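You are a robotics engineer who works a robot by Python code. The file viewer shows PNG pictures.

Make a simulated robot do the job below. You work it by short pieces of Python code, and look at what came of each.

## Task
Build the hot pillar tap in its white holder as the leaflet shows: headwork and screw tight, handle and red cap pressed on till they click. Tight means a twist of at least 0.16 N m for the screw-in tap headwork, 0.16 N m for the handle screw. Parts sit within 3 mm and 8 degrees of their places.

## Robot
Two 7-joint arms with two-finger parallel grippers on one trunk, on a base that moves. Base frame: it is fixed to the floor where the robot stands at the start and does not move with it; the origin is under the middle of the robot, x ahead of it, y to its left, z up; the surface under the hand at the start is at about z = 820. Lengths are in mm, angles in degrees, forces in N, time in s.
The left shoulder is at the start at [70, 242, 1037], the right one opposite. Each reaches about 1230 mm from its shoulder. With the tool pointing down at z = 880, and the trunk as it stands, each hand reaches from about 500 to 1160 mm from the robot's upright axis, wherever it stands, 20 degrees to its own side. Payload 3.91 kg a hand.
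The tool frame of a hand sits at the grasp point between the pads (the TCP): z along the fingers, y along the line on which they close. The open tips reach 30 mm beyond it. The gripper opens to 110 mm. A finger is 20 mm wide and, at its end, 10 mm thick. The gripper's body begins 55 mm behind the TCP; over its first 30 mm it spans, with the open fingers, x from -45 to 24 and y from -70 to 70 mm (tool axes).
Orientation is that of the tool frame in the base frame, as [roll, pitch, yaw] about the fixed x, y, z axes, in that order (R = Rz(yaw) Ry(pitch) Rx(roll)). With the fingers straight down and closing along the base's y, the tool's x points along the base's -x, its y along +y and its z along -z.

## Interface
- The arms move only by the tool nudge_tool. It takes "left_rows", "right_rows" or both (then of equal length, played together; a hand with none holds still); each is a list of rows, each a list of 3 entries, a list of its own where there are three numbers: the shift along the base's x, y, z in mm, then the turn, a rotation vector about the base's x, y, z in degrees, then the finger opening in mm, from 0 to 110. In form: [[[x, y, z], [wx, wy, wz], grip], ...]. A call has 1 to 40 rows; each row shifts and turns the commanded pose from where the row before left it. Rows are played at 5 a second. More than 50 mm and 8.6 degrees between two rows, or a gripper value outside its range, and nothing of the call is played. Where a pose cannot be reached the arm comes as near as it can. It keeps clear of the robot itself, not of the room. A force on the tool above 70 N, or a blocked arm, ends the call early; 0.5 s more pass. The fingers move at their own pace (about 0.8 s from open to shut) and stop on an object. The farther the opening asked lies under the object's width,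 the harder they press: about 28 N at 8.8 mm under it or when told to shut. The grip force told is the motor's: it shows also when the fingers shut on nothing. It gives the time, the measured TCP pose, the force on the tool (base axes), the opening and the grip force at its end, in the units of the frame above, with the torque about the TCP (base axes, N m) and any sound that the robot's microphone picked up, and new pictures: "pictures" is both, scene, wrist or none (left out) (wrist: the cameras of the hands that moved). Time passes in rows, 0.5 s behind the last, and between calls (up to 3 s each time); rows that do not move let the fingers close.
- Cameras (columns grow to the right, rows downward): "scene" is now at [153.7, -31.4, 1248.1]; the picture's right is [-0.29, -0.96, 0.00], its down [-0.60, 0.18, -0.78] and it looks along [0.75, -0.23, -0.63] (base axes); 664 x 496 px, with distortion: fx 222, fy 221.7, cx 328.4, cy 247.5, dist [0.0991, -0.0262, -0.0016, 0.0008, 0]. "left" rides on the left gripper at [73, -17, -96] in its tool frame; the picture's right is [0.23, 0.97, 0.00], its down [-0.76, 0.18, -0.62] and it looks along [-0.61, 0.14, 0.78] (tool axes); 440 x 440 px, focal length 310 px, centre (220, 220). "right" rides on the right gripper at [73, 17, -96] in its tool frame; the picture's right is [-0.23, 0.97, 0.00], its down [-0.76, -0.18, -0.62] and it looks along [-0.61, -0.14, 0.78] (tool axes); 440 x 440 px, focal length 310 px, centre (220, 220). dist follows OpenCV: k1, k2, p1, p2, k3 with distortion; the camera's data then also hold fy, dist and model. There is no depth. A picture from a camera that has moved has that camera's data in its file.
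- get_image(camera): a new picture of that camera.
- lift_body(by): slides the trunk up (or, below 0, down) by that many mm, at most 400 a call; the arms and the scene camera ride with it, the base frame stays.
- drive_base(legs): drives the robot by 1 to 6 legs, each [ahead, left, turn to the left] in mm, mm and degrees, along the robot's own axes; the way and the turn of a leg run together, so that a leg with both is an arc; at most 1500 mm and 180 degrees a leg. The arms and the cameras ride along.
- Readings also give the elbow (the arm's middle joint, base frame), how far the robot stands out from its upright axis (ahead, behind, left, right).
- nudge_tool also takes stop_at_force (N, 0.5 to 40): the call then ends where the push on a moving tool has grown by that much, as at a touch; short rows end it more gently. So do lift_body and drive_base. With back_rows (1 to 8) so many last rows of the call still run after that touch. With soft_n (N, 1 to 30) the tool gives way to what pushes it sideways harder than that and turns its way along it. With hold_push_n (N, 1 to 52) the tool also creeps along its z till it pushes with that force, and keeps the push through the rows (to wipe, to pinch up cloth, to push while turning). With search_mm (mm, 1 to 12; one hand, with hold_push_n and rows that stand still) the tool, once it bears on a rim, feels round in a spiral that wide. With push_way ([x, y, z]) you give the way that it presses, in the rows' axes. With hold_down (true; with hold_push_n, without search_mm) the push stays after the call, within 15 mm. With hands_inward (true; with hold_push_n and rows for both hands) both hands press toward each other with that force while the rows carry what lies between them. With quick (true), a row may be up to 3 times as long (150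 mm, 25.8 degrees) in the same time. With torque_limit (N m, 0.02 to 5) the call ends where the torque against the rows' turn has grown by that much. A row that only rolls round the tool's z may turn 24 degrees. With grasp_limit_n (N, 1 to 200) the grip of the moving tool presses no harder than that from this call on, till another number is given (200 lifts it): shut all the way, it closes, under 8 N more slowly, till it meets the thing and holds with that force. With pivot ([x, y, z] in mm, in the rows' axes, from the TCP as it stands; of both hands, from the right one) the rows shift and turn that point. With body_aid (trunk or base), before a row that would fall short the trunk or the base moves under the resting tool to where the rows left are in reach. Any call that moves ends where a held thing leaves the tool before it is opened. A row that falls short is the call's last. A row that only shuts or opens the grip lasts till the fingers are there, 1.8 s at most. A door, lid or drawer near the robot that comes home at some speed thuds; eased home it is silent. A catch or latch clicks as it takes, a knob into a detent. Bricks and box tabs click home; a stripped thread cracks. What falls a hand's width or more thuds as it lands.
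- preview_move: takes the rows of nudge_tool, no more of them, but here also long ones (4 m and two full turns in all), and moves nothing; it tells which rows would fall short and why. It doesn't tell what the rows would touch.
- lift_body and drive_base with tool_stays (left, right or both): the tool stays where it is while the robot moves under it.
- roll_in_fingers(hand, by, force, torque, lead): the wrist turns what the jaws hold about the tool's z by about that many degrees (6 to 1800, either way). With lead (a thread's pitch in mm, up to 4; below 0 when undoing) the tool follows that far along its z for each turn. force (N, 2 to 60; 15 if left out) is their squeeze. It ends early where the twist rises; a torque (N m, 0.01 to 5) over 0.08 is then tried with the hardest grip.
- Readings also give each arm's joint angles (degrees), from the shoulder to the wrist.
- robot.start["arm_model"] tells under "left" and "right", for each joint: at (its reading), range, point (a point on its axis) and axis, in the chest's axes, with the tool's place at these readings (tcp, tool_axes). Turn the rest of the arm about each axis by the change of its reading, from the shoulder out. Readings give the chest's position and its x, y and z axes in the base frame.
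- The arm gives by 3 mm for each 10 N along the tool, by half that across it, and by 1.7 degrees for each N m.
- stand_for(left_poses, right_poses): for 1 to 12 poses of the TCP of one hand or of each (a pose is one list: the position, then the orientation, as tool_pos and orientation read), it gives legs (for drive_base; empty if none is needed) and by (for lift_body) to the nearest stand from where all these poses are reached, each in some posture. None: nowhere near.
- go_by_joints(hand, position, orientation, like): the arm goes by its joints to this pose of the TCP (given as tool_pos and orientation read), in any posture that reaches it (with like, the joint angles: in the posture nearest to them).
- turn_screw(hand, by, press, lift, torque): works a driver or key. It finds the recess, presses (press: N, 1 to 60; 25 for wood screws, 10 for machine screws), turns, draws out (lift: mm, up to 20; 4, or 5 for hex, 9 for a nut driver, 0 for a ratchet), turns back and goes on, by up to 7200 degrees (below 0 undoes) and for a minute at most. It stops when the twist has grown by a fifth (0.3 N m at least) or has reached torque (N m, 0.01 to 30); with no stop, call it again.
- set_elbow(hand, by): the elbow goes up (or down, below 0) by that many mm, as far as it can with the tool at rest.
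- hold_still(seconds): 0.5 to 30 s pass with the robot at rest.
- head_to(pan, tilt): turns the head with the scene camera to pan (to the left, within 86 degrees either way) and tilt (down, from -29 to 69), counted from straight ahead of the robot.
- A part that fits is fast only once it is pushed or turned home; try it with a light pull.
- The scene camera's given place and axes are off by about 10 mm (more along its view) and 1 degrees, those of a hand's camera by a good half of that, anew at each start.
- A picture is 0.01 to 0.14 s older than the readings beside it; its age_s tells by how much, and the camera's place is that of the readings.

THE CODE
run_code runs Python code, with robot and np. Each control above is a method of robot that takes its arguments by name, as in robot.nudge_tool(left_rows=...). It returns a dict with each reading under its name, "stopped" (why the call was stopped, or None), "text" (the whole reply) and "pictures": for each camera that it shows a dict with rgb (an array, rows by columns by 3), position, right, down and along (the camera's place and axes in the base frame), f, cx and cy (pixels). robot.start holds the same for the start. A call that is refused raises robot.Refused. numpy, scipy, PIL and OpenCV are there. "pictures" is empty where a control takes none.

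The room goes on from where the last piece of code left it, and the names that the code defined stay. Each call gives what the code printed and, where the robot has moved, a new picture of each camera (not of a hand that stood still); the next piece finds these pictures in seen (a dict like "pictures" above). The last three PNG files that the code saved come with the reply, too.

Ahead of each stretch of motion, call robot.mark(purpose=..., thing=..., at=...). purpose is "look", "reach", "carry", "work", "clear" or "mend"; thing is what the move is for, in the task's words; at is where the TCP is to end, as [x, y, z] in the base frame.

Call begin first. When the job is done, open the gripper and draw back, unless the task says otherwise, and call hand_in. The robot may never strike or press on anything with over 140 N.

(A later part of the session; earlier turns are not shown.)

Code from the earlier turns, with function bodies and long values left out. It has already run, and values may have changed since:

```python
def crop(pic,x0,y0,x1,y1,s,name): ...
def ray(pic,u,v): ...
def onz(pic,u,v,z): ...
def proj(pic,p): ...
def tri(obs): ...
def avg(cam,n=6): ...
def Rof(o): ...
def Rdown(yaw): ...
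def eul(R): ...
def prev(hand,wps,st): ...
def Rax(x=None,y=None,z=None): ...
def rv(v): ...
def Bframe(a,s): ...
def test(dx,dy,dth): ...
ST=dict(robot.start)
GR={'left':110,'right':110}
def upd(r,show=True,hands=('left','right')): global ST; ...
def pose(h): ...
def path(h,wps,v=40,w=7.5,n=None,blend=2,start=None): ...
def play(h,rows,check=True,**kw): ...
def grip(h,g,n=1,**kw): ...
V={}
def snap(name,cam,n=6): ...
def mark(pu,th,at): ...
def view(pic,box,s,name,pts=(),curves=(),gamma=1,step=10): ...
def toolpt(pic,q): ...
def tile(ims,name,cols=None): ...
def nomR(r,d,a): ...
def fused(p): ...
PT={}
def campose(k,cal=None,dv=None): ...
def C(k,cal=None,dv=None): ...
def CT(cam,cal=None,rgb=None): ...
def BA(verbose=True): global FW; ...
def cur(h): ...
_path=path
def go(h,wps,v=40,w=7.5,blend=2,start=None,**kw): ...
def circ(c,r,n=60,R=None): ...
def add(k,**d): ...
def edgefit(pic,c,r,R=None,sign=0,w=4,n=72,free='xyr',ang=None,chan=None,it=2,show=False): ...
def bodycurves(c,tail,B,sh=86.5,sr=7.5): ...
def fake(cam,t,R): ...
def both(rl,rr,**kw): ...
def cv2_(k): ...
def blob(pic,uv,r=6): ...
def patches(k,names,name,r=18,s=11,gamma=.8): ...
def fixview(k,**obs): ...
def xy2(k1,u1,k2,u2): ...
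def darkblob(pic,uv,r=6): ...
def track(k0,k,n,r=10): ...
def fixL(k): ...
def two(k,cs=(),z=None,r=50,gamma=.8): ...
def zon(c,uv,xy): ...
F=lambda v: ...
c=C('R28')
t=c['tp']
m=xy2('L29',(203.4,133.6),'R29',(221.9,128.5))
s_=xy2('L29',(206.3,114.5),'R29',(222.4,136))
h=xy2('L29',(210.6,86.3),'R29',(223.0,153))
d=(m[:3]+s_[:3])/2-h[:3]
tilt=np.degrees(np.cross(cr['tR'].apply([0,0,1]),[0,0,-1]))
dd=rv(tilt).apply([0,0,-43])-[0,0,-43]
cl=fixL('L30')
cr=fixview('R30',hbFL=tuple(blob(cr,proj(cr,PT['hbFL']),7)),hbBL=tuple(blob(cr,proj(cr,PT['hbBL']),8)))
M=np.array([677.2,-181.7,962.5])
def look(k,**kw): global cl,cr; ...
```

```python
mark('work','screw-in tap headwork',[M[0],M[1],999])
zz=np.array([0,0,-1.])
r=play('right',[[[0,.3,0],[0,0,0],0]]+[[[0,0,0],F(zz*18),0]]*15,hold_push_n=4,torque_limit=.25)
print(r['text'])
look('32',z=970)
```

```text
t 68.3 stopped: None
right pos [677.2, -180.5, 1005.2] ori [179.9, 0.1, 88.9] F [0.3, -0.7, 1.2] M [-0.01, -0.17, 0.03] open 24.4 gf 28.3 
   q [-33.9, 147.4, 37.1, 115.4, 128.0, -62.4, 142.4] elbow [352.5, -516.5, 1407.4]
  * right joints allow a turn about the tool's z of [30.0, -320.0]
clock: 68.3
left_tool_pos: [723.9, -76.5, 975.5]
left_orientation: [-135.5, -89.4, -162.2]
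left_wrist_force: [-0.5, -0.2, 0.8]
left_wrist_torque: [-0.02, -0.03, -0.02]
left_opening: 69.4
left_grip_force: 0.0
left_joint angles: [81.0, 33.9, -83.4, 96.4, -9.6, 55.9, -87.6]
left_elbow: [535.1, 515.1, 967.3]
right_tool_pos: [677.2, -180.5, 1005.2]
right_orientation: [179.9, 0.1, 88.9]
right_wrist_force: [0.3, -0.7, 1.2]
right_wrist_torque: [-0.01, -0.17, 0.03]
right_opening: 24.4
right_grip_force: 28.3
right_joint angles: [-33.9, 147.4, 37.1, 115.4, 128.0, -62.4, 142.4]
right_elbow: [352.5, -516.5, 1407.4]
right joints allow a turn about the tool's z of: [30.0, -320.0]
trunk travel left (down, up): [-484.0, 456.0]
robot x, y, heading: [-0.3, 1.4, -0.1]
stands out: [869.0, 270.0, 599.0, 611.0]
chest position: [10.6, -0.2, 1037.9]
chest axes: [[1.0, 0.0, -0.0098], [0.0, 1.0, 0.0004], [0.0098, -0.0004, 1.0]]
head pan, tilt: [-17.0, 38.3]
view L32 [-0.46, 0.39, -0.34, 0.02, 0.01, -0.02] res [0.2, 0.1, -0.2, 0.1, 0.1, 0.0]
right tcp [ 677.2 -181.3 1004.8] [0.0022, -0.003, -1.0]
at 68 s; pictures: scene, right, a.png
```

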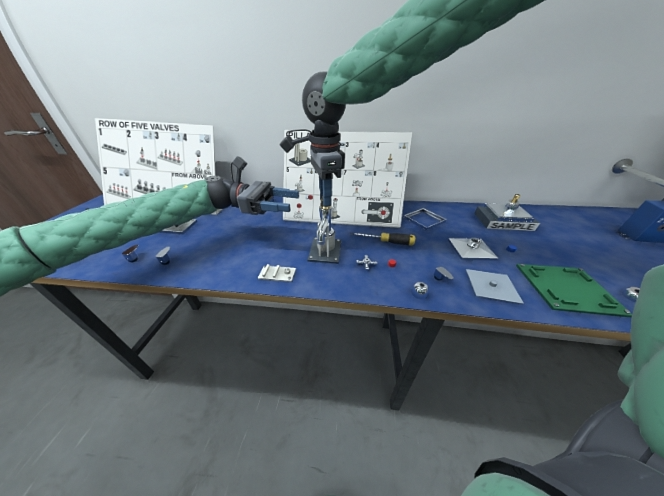

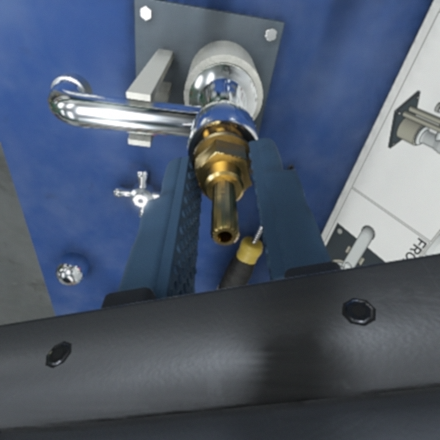

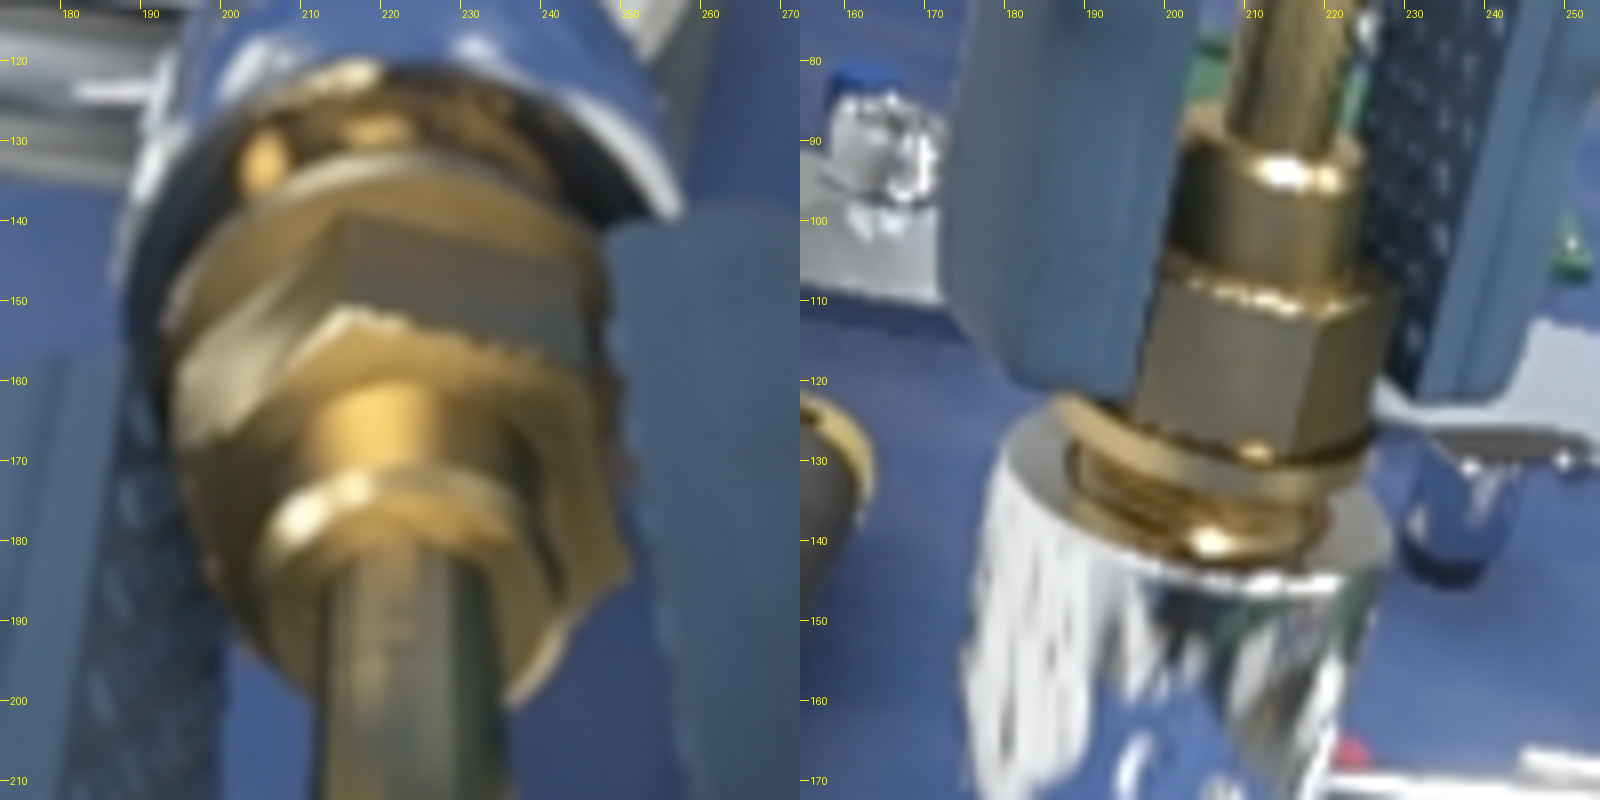

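```python
r=robot.roll_in_fingers(hand='right',by=1080,force=20,torque=.3,lead=1.5);upd(r,hands=('right',));GR['right']=r['right_opening']
look('33',z=970)
```

```text
t 113.6 stopped: None
right pos [676.7, -180.3, 998.9] ori [179.6, -0.1, 88.7] F [0.1, 0.2, -1.5] M [-0.03, 0.0, 0.0] open 38.8 gf 0.0 
   q [-35.2, 146.3, 38.5, 115.6, 126.4, -62.9, 143.9] elbow [359.2, -522.6, 1397.2]
  * left_mean force [0.03, -0.01, 0.25]
  * right_mean force [0.17, 0.17, -0.2]
  * fingers rolled 1080.0
  * strokes 7
view L33 [-0.2, 0.14, -0.33, 0.01, -0.0, -0.01] res [0.2, -0.1, -0.2, 0.1, 0.1, 0.1]
right tcp [ 677.5 -181.1  998.9] [0.0063, 0.0013, -1.0]
at 114 s; pictures: scene, right, a.png
```

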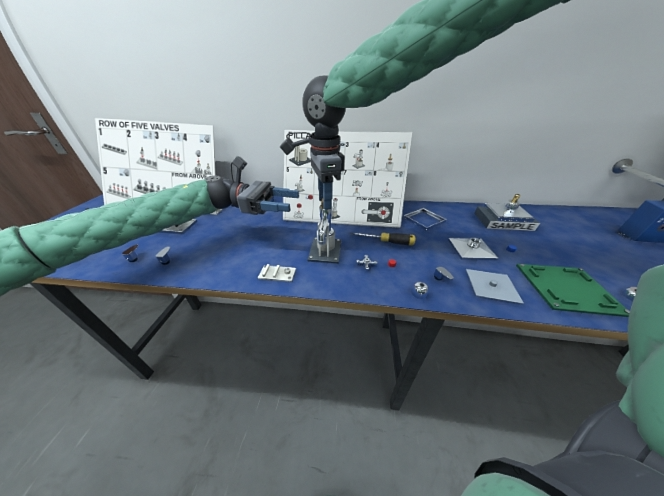

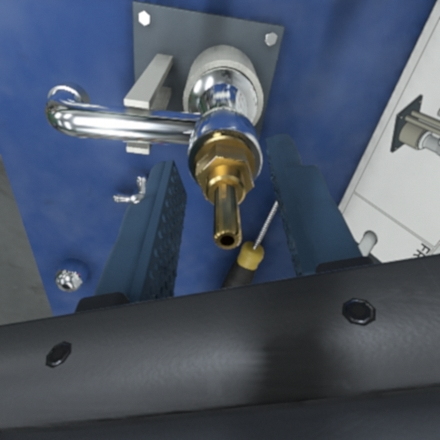

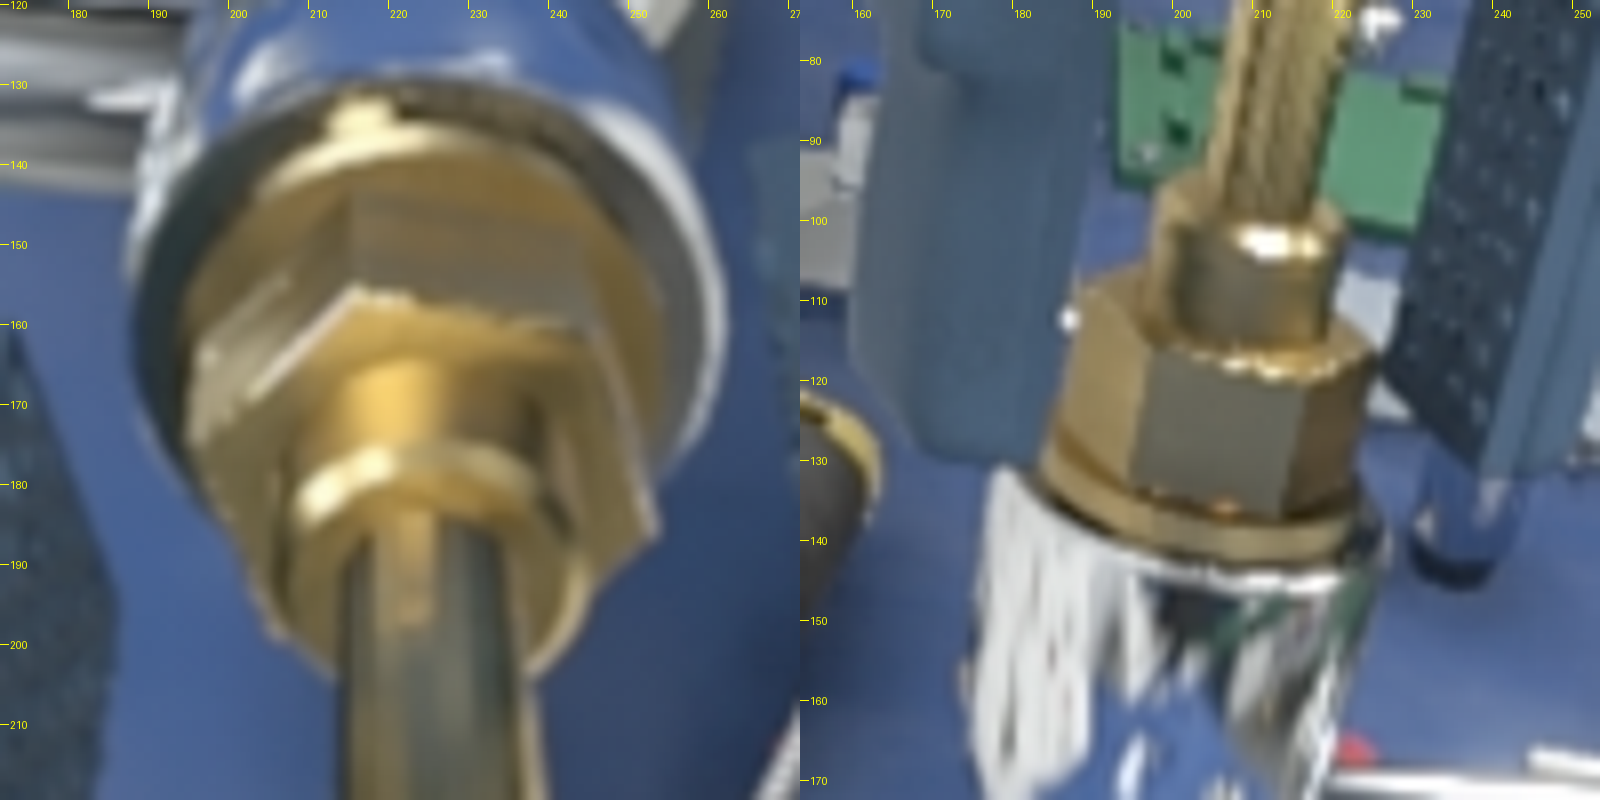

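```python
r=robot.roll_in_fingers(hand='right',by=540,force=20,torque=.3,lead=1.6);upd(r,hands=('right',));GR['right']=r['right_opening']
look('34',z=970)
```

```text
t 128.3 stopped: the twist at the wrist rose to the torque asked for
right pos [674.8, -182.1, 999.1] ori [-179.6, 0.2, -150.0] F [-0.2, 0.1, 0.8] M [-0.02, 0.01, -0.02] open 38.8 gf 0.1 
   q [-42.5, 140.1, 49.0, 115.8, 118.8, -70.8, 28.2] elbow [380.2, -569.5, 1343.6]
  * left_mean force [0.15, 0.16, -0.06]
  * right_mean force [-0.09, -0.07, 0.48]
  * fingers rolled 112.0
  * strokes 3
view L34 [-0.07, 0.25, -0.45, 0.02, -0.01, -0.01] res [0.2, -0.0, -0.2, 0.1, 0.0, 0.1]
right tcp [ 675.3 -182.2  998.9] [0.0057, -0.0034, -1.0]
at 128 s; pictures: scene, right, a.png
```

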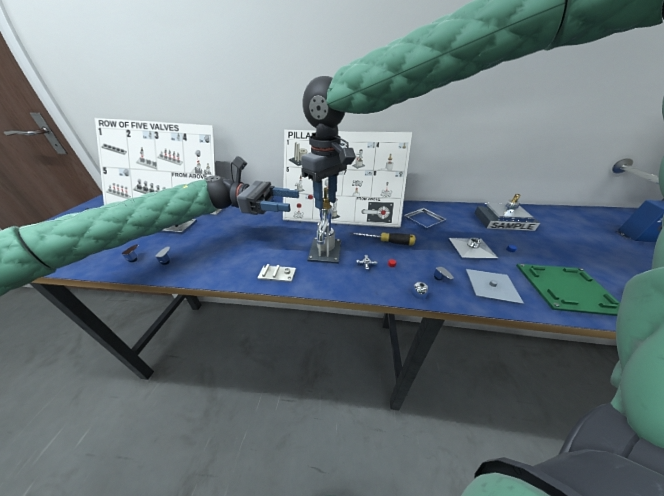

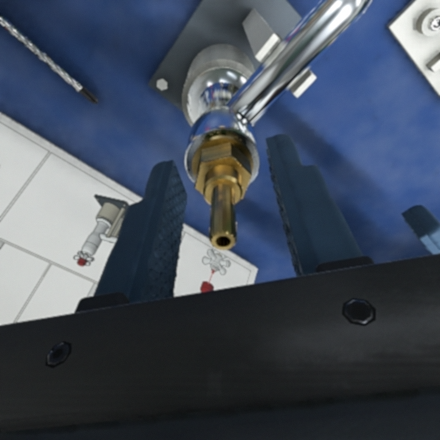

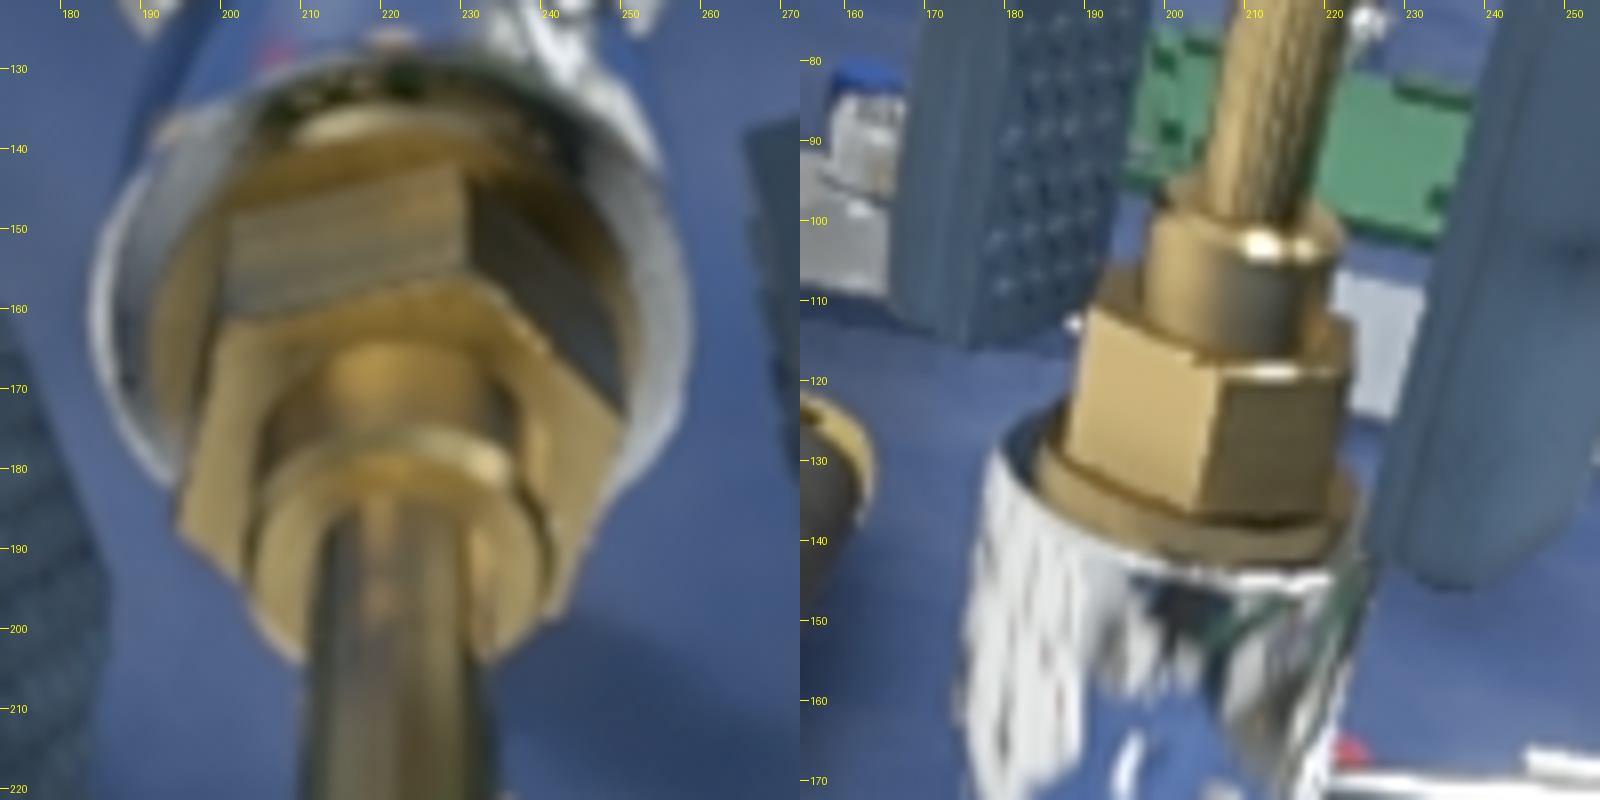

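```python
SH=PT['shroud'].copy();print(SH)
print('lever',[onz(C('S20'),u,v,z) for u,v,z in ((452,278,850),(436,269,850),(438,277,821))])
GS=Rdown(-16)*rv([0,18,0]);print(GS.apply([0,0,1]))
gS=np.array([SH[0],SH[1],834])-GS.apply([0,0,23]);print(gS,(gS+GS.apply([-10,0,30]))[2])
t,R=cur('right')
rows=_path('right',[(t+[0,0,60],None,38.8),([540,-290,1030],None,54),(gS+[0,0,55],GS,54)],v=35,blend=1.6,start=(t,R))
print(robot.preview_move(right_rows=rows+[[[0,0,-55],[0,0,0],54]])['text'])
print(prev('right',[(gS,GS),(gS+[0,0,150],GS),(gS+[M[0]-SH[0],M[1]-SH[1],210],GS),(gS+[M[0]-SH[0],M[1]-SH[1],141],GS)],ST)['text'])
sp_=xy2('L34',(218.5,54),'R34',(223,241));print(sp_)
view(V['L34'],(180,30,260,110),10,'b.png')
```

```text
[ 438.6 -348.4  850. ]
lever [array([ 437.4, -430.6,  850. ]), array([ 474.4, -415.1,  850. ]), array([ 470.6, -428.1,  821. ])]
[-0.3  0.1 -1. ]
[ 445.5 -350.3  855.9] 824.2524344421845
every row is in reach
every row is in reach
[ 677.7 -182.2 1012.9 1014.2]
at 128 s; pictures: scene, b.png
```

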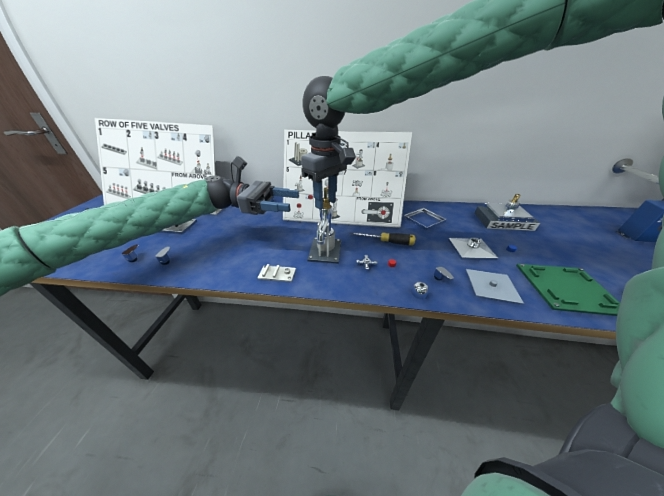

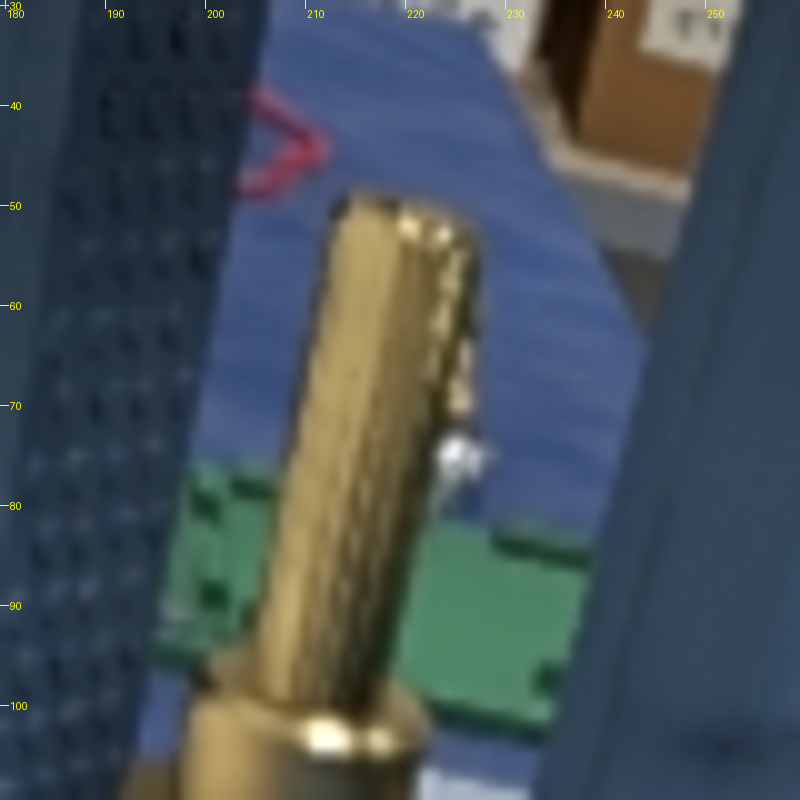

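```python
mark('reach','chrome shroud',gS)
play('right',rows)
snap('L35','left');p=snap('R35','right');c=C('R35');cl=fixL('L35');snap('S35','scene')
view(p,(140,60,320,240),6,'a.png',gamma=.8,pts=[proj(c,SH)],curves=[proj(c,circ([*SH[:2],821],17))])
view(V['L35'],(160,30,280,180),8,'b.png')
```

```text
t 131.8 stopped: None
right pos [447.5, -348.8, 911.3] ori [-179.6, -17.9, 163.9] F [-0.2, 0.0, 1.3] M [-0.01, -0.01, -0.04] open 53.8 gf 0.0 
   q [-26.0, 110.3, 27.3, 137.8, 118.8, -82.8, 68.7] elbow [188.5, -745.9, 1205.4]
  * right joints allow a turn about the tool's z of [130.0, -240.0]
view L35 [0.6, 0.31, -0.54, 0.02, -0.02, 0.02] res [-0.0, 0.1, -0.1, 0.0, -0.1, 0.2]
at 132 s; pictures: scene, right, a.png, b.png
```

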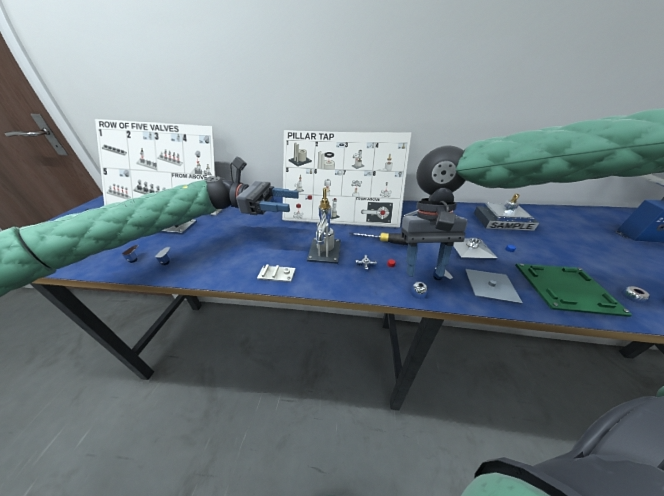

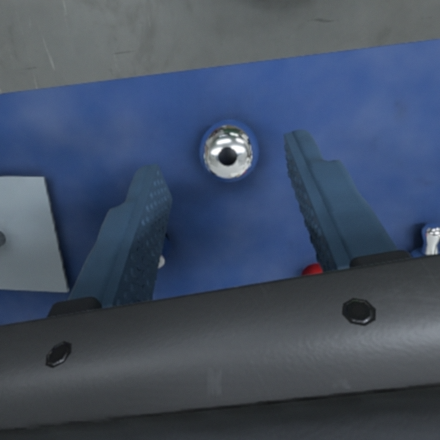

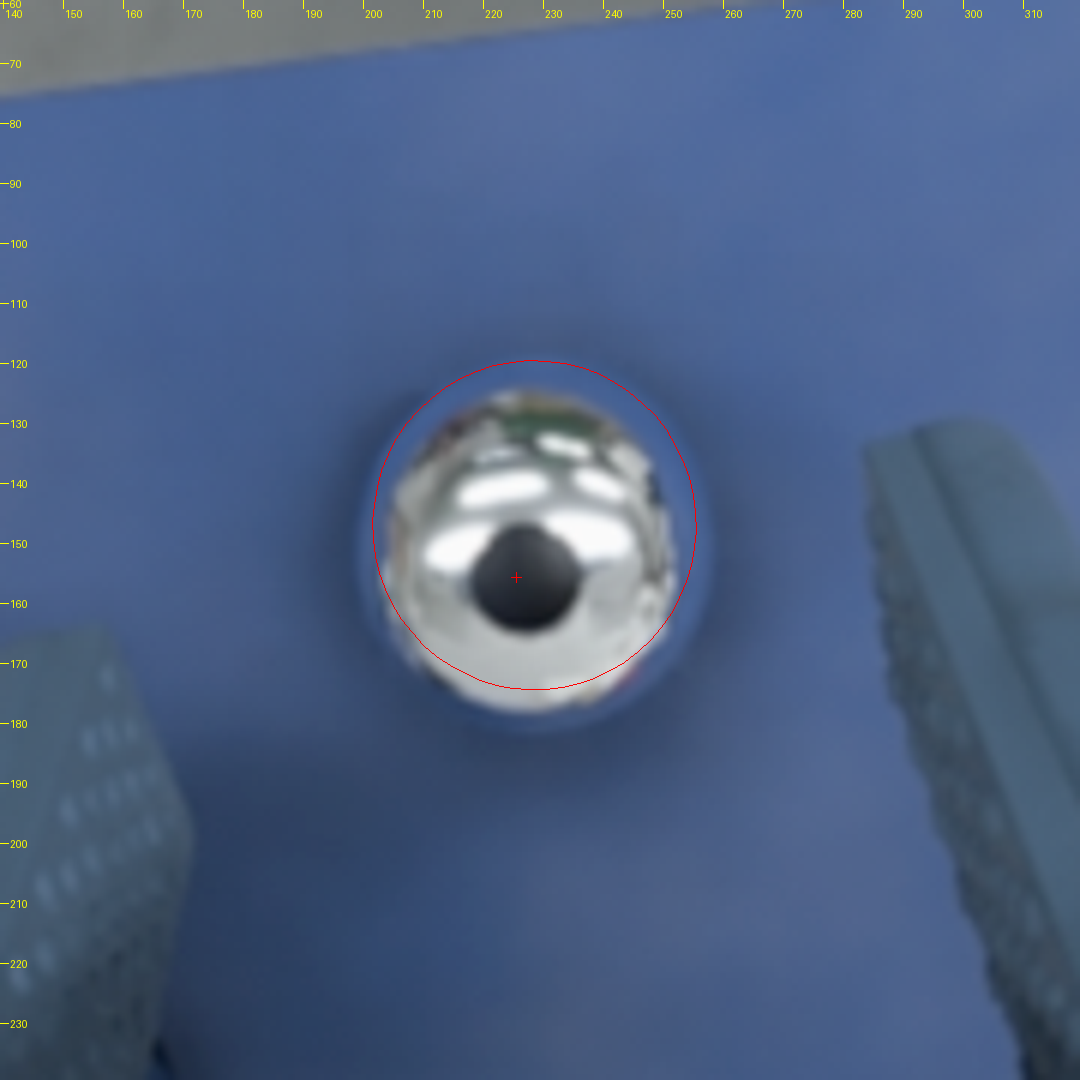

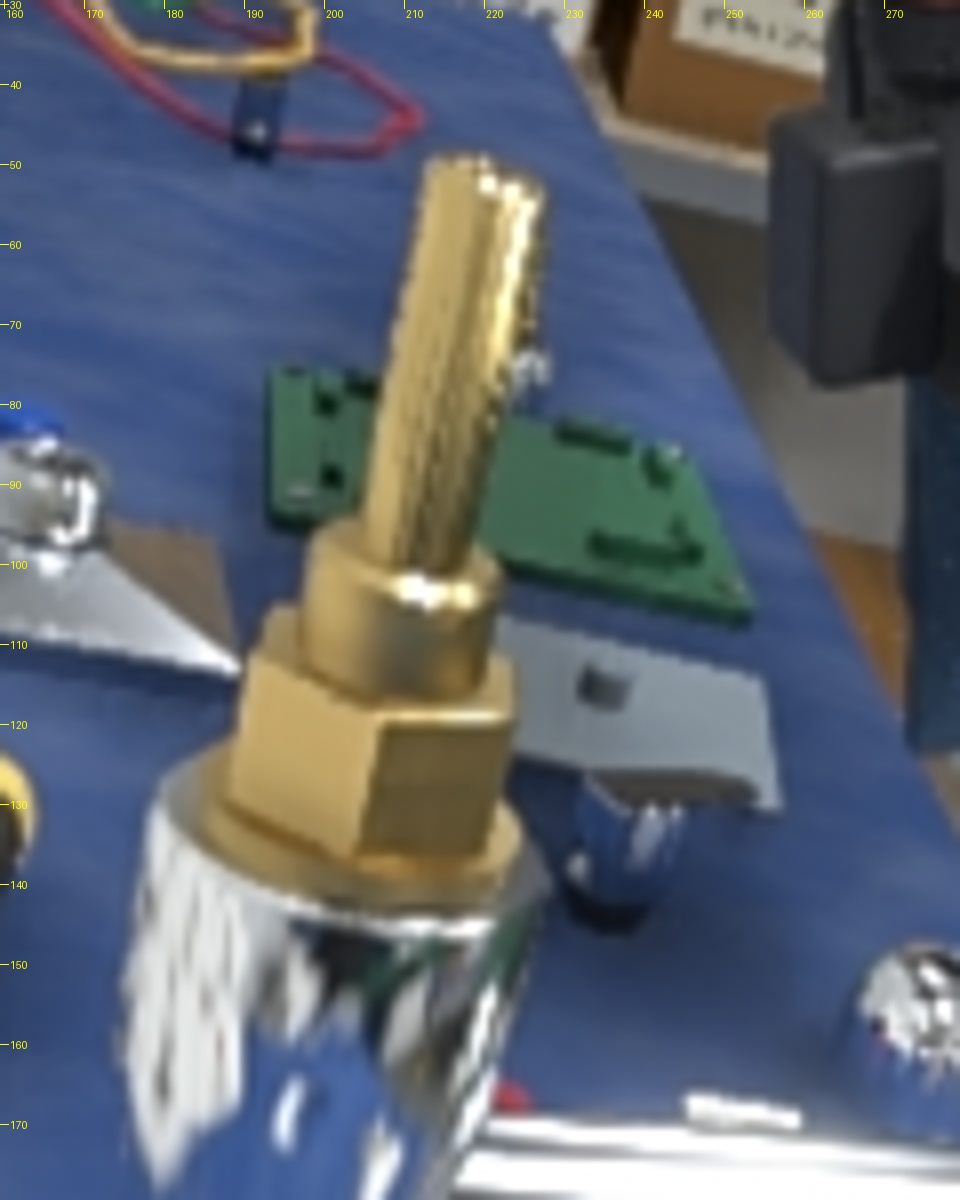

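```python
x=edgefit(c,SH,4.9,free='xyr',sign=1);SH=x[:3]
gS=np.array([SH[0],SH[1],833])-GS.apply([0,0,22])
go('right',[(gS,GS,54)],v=25,start=(c['tp'],c['tR']))
p=snap('R36','right');c=C('R36')
x=edgefit(c,SH,4.9,free='xyr',sign=1,w=5,it=3);e=c['tR'].inv().apply(np.array([x[0],x[1],833])-c['tp']);print(e,c['tp'])
view(p,(140,100,320,260),6,'a.png',gamma=.8,pts=[proj(c,x[:3])],curves=[proj(c,circ([*x[:2],821],17))])
```

```text
fit [439.21, -347.79, 849.98, 4.99] med res 0.13
t 133.0 stopped: None
right pos [444.3, -349.3, 854.0] ori [179.8, -18.1, 164.0] F [0.4, -0.2, -0.5] M [0.01, 0.01, -0.02] open 53.8 gf 0.1 
   q [-31.7, 110.1, 25.1, 138.6, 112.7, -77.5, 68.8] elbow [205.1, -745.7, 1192.1]
  * right joints allow a turn about the tool's z of [130.0, -240.0]
fit [439.81, -347.9, 849.98, 5.3] med res 0.21
[-1.6 -0.3 21.6] [ 444.8 -349.1  854. ]
at 133 s; pictures: scene, right, a.png
```

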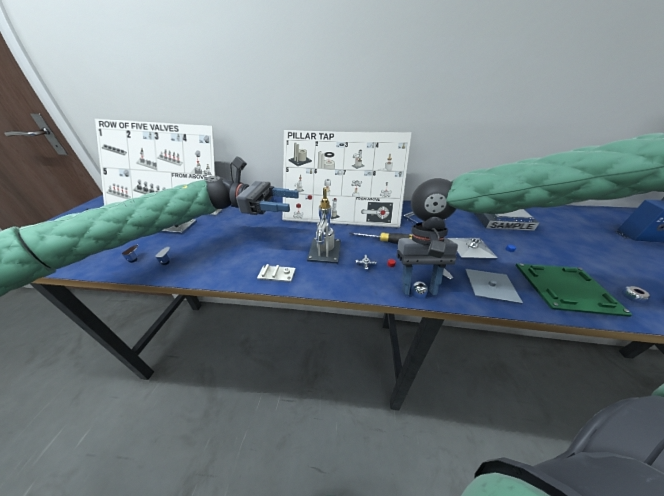

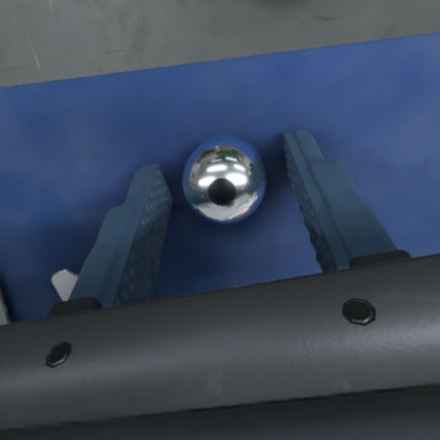

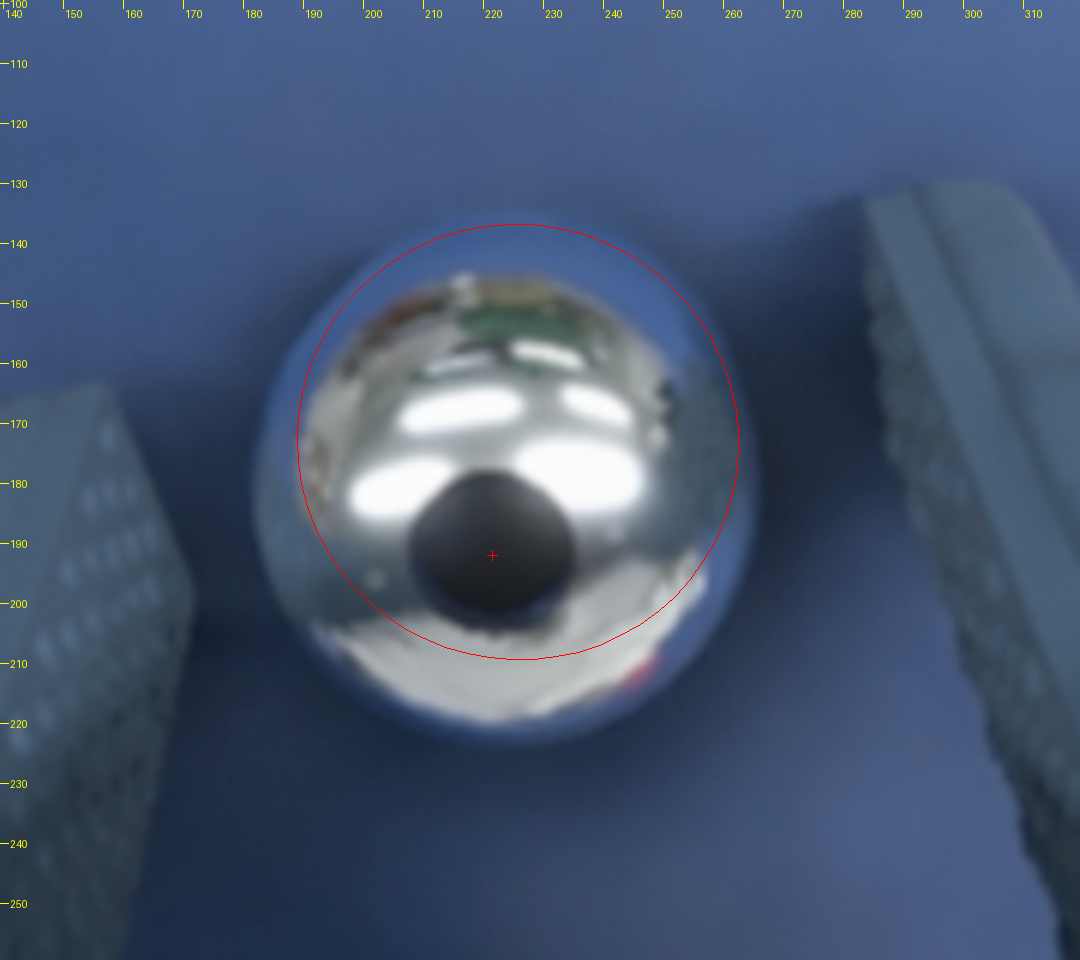

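```python
r=grip('right',0,grasp_limit_n=15)
p=snap('R37','right');c=C('R37')
x=edgefit(c,x[:3],5.1,free='xyr',sign=1,w=4,it=3);shT=c['tR'].inv().apply(x[:3]-c['tp']);print(shT);GS1=c['tR']
SPT=np.array([677.5,-182,1014.3])
if 30<ST['right_opening']<38:
    tg=SPT+[0,0,42]-GS1.apply(shT);print(tg)
    mark('carry','chrome shroud',tg-[0,0,65])
    t=c['tp']
    go('right',[(t+[5,0,70],None,None),([570,-260,tg[2]+5],None,None),(tg,GS1,None)],blend=3)
    look('38',z=1025,r=60)
```

```text
t 134.6 stopped: None
right pos [444.4, -349.2, 854.2] ori [179.6, -17.7, 164.0] F [0.5, -0.8, -0.4] M [0.01, 0.01, 0.0] open 34.3 gf 13.8 
   q [-31.6, 110.0, 25.1, 138.7, 112.5, -77.3, 68.8] elbow [203.0, -744.7, 1190.7]
  * left_mean force [0.03, 0.18, 0.23]
  * right_mean force [0.08, 0.09, 0.09]
  * right joints allow a turn about the tool's z of [130.0, -240.0]
fit [439.62, -348.32, 849.98, 5.3] med res 0.19
[3.6 0.  5.4]
[ 682.4 -183.5 1060.3]
t 137.4 stopped: None
right pos [682.5, -181.8, 1060.5] ori [179.8, -17.9, 164.1] F [-0.3, 0.2, 0.6] M [-0.01, 0.02, -0.02] open 34.3 gf 14.2 
   q [-45.1, 140.4, 53.6, 105.4, 137.4, -85.2, 65.2] elbow [396.2, -565.3, 1332.2]
  * right joints allow a turn about the tool's z of [110.0, -240.0]
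view L38 [0.61, 0.39, -0.52, 0.03, -0.02, 0.01] res [-0.2, 0.2, -0.0, -0.0, 0.0, 0.1]
right tcp [ 682.3 -182.2 1060.7] [-0.2938, 0.0874, -0.9519]
at 137 s; pictures: scene, right, a.png
```

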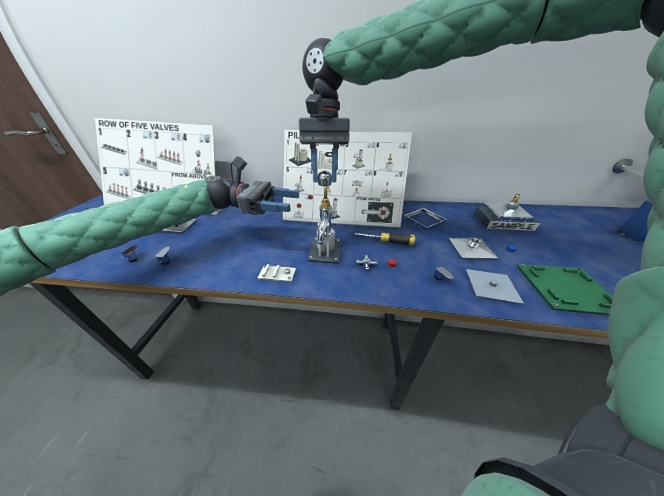

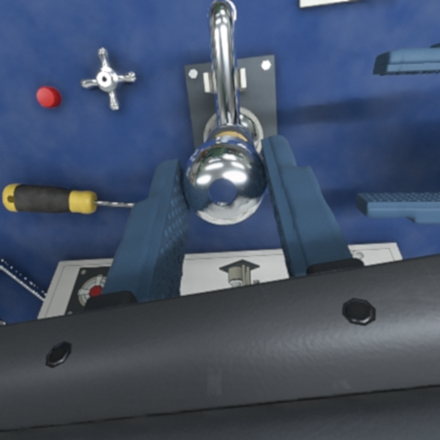

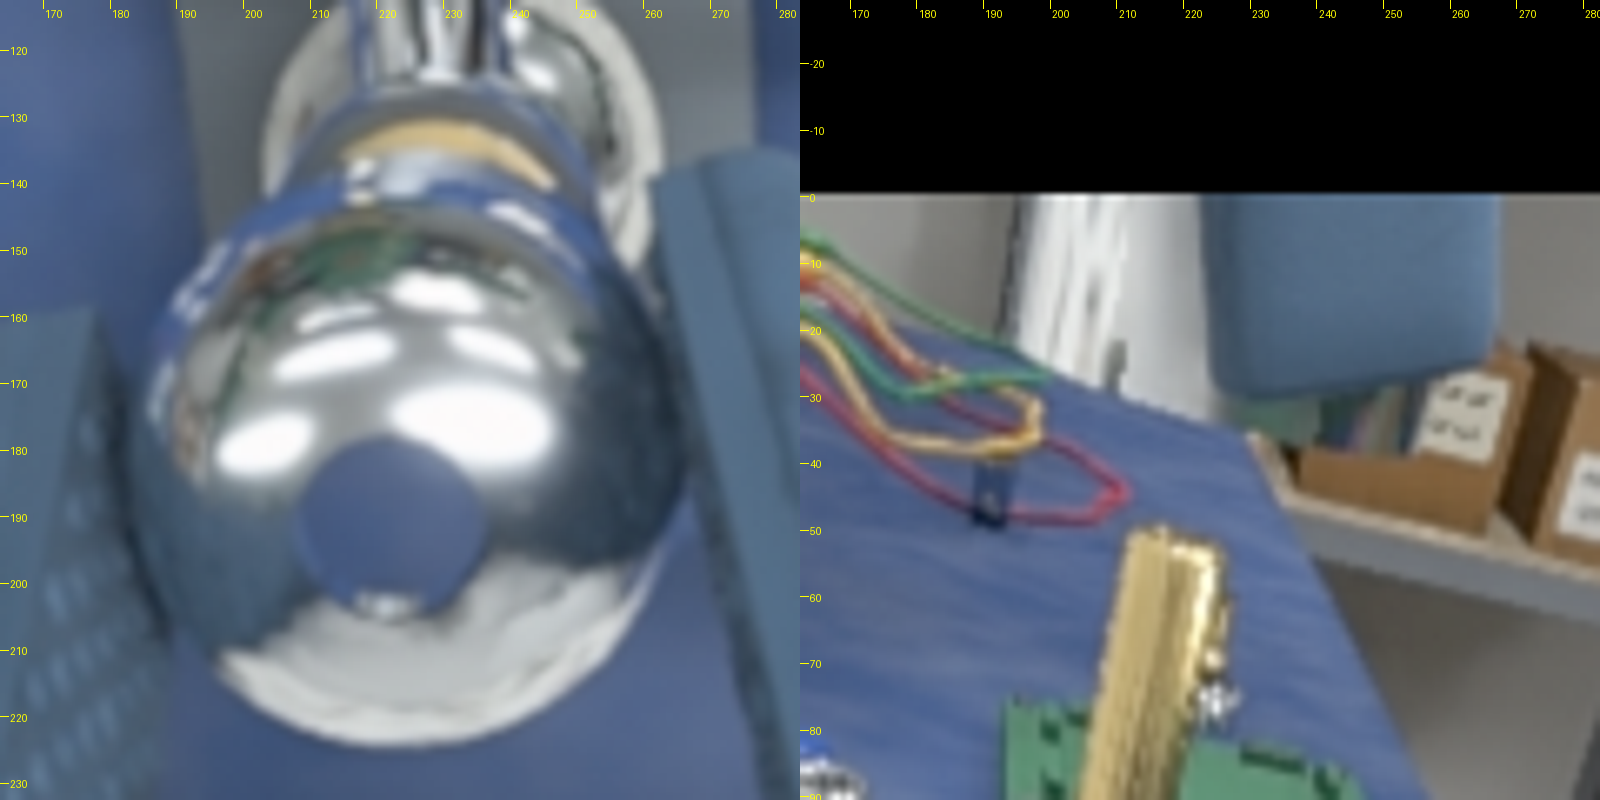

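```python
def fixR(k,names,r=7):
    c=C(k);return fixview(k,**{n:tuple(blob(c,blob(c,proj(c,PT[n]),r),r)) for n in names})
cr=fixR('R38',['hbFL','hbFR'])
h=toolpt(cr,shT);d=SPT+[0,0,5]-h;print(h,d)
play('right',[[F([d[0],d[1],d[2]*.35]),[0,0,0],0],[F([0,0,d[2]*.45]),[0,0,0],0],[F([0,0,d[2]*.2]),[0,0,0],0]])
look('39',z=1010,r=50)
```

```text
view R38 [0.21, 0.2, -0.01, 0.01, -0.01, -0.0] res [0.1, -0.0, 0.0, 0.1]
[ 677.7 -180.6 1056.7] [ -0.2  -1.4 -37.4]
t 138.3 stopped: None
right pos [680.2, -184.0, 1023.4] ori [179.8, -17.9, 164.1] F [0.4, 0.3, -0.3] M [0.0, -0.01, -0.01] open 34.3 gf 13.3 
   q [-46.6, 140.1, 52.0, 107.3, 135.6, -82.0, 65.2] elbow [402.6, -568.7, 1321.6]
  * right joints allow a turn about the tool's z of [110.0, -240.0]
view L39 [0.43, 0.19, -0.53, 0.02, -0.02, 0.01] res [0.1, -0.0, -0.2, 0.1, -0.1, 0.2]
right tcp [ 680.1 -184.1 1022.5] [-0.2945, 0.087, -0.9517]
at 138 s; pictures: scene, right, a.png
```

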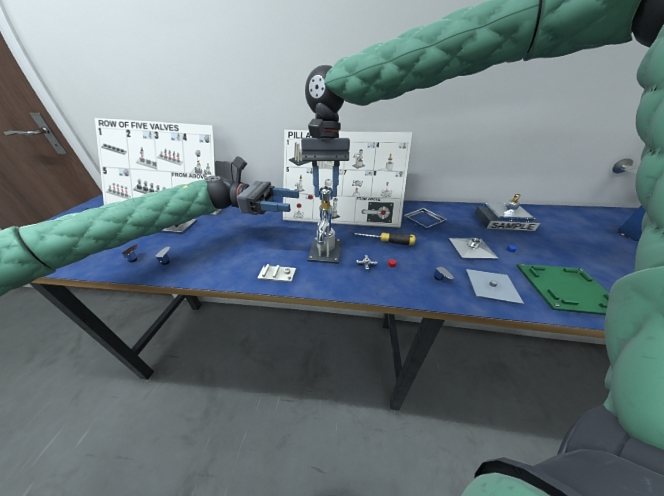

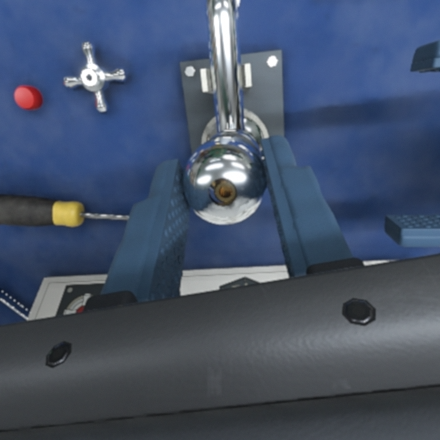

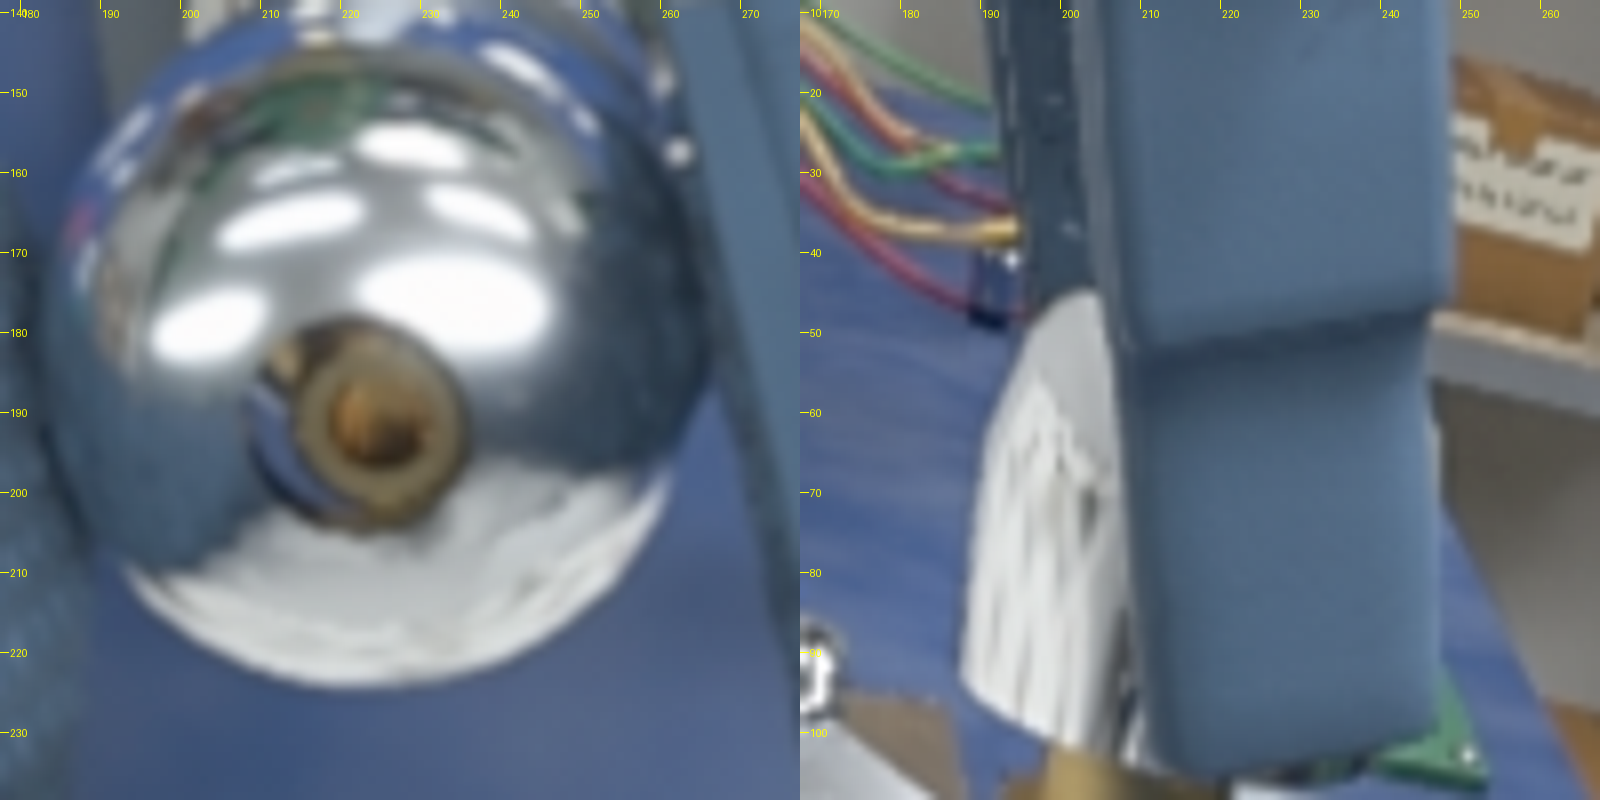

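```python
cr=fixR('R39',['hbFL','hbFR'])
h=toolpt(cr,shT);h=onz(cr,222.3,191.7,h[2]);s_=onz(cr,224.5,191,SPT[2]);d=s_-h;print(h,s_,d)
r=play('right',[[F([d[0]*.8,d[1]*.8,-.5]),[0,0,0],0]]+[[[0,0,-3],[0,0,0],0]]*2+[[[0,0,-4],[0,0,0],0]]*4+[[[0,0,-2],[0,0,0],0]]*6,stop_at_force=4)
look('40',z=985,r=60)
```

```text
view R39 [0.56, 0.16, 0.0, 0.01, -0.02, -0.01] res [0.2, 0.1, -0.0, 0.1]
[ 675.6 -182.4 1018.5] [ 676.7 -182.4 1014.3] [ 1.1  0.1 -4.2]
t 141.0 stopped: stopped in row 11 (right hand): the force on the tool changed by as much as was asked; the commanded pose now lies on the row's line, as far along as the tool got
right pos [681.9, -185.0, 997.2] ori [179.7, -18.0, 164.1] F [-1.1, 0.2, 1.8] M [0.0, 0.08, -0.03] open 34.3 gf 13.5 
   q [-48.6, 140.0, 51.7, 107.7, 134.1, -80.3, 65.3] elbow [408.3, -567.3, 1308.6]
  * right joints allow a turn about the tool's z of [110.0, -240.0]
  * stopped in row 11 (right hand) the force on the tool changed by as much as was asked; the commanded pose now lies on the row's line, as far along as the tool got
view L40 [0.4, 0.47, -0.57, 0.03, -0.02, 0.01] res [0.1, 0.2, -0.1, 0.0, -0.1, 0.0]
right tcp [ 682.5 -184.6  996.6] [-0.2961, 0.0893, -0.951]
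at 141 s; pictures: scene, right, a.png
```

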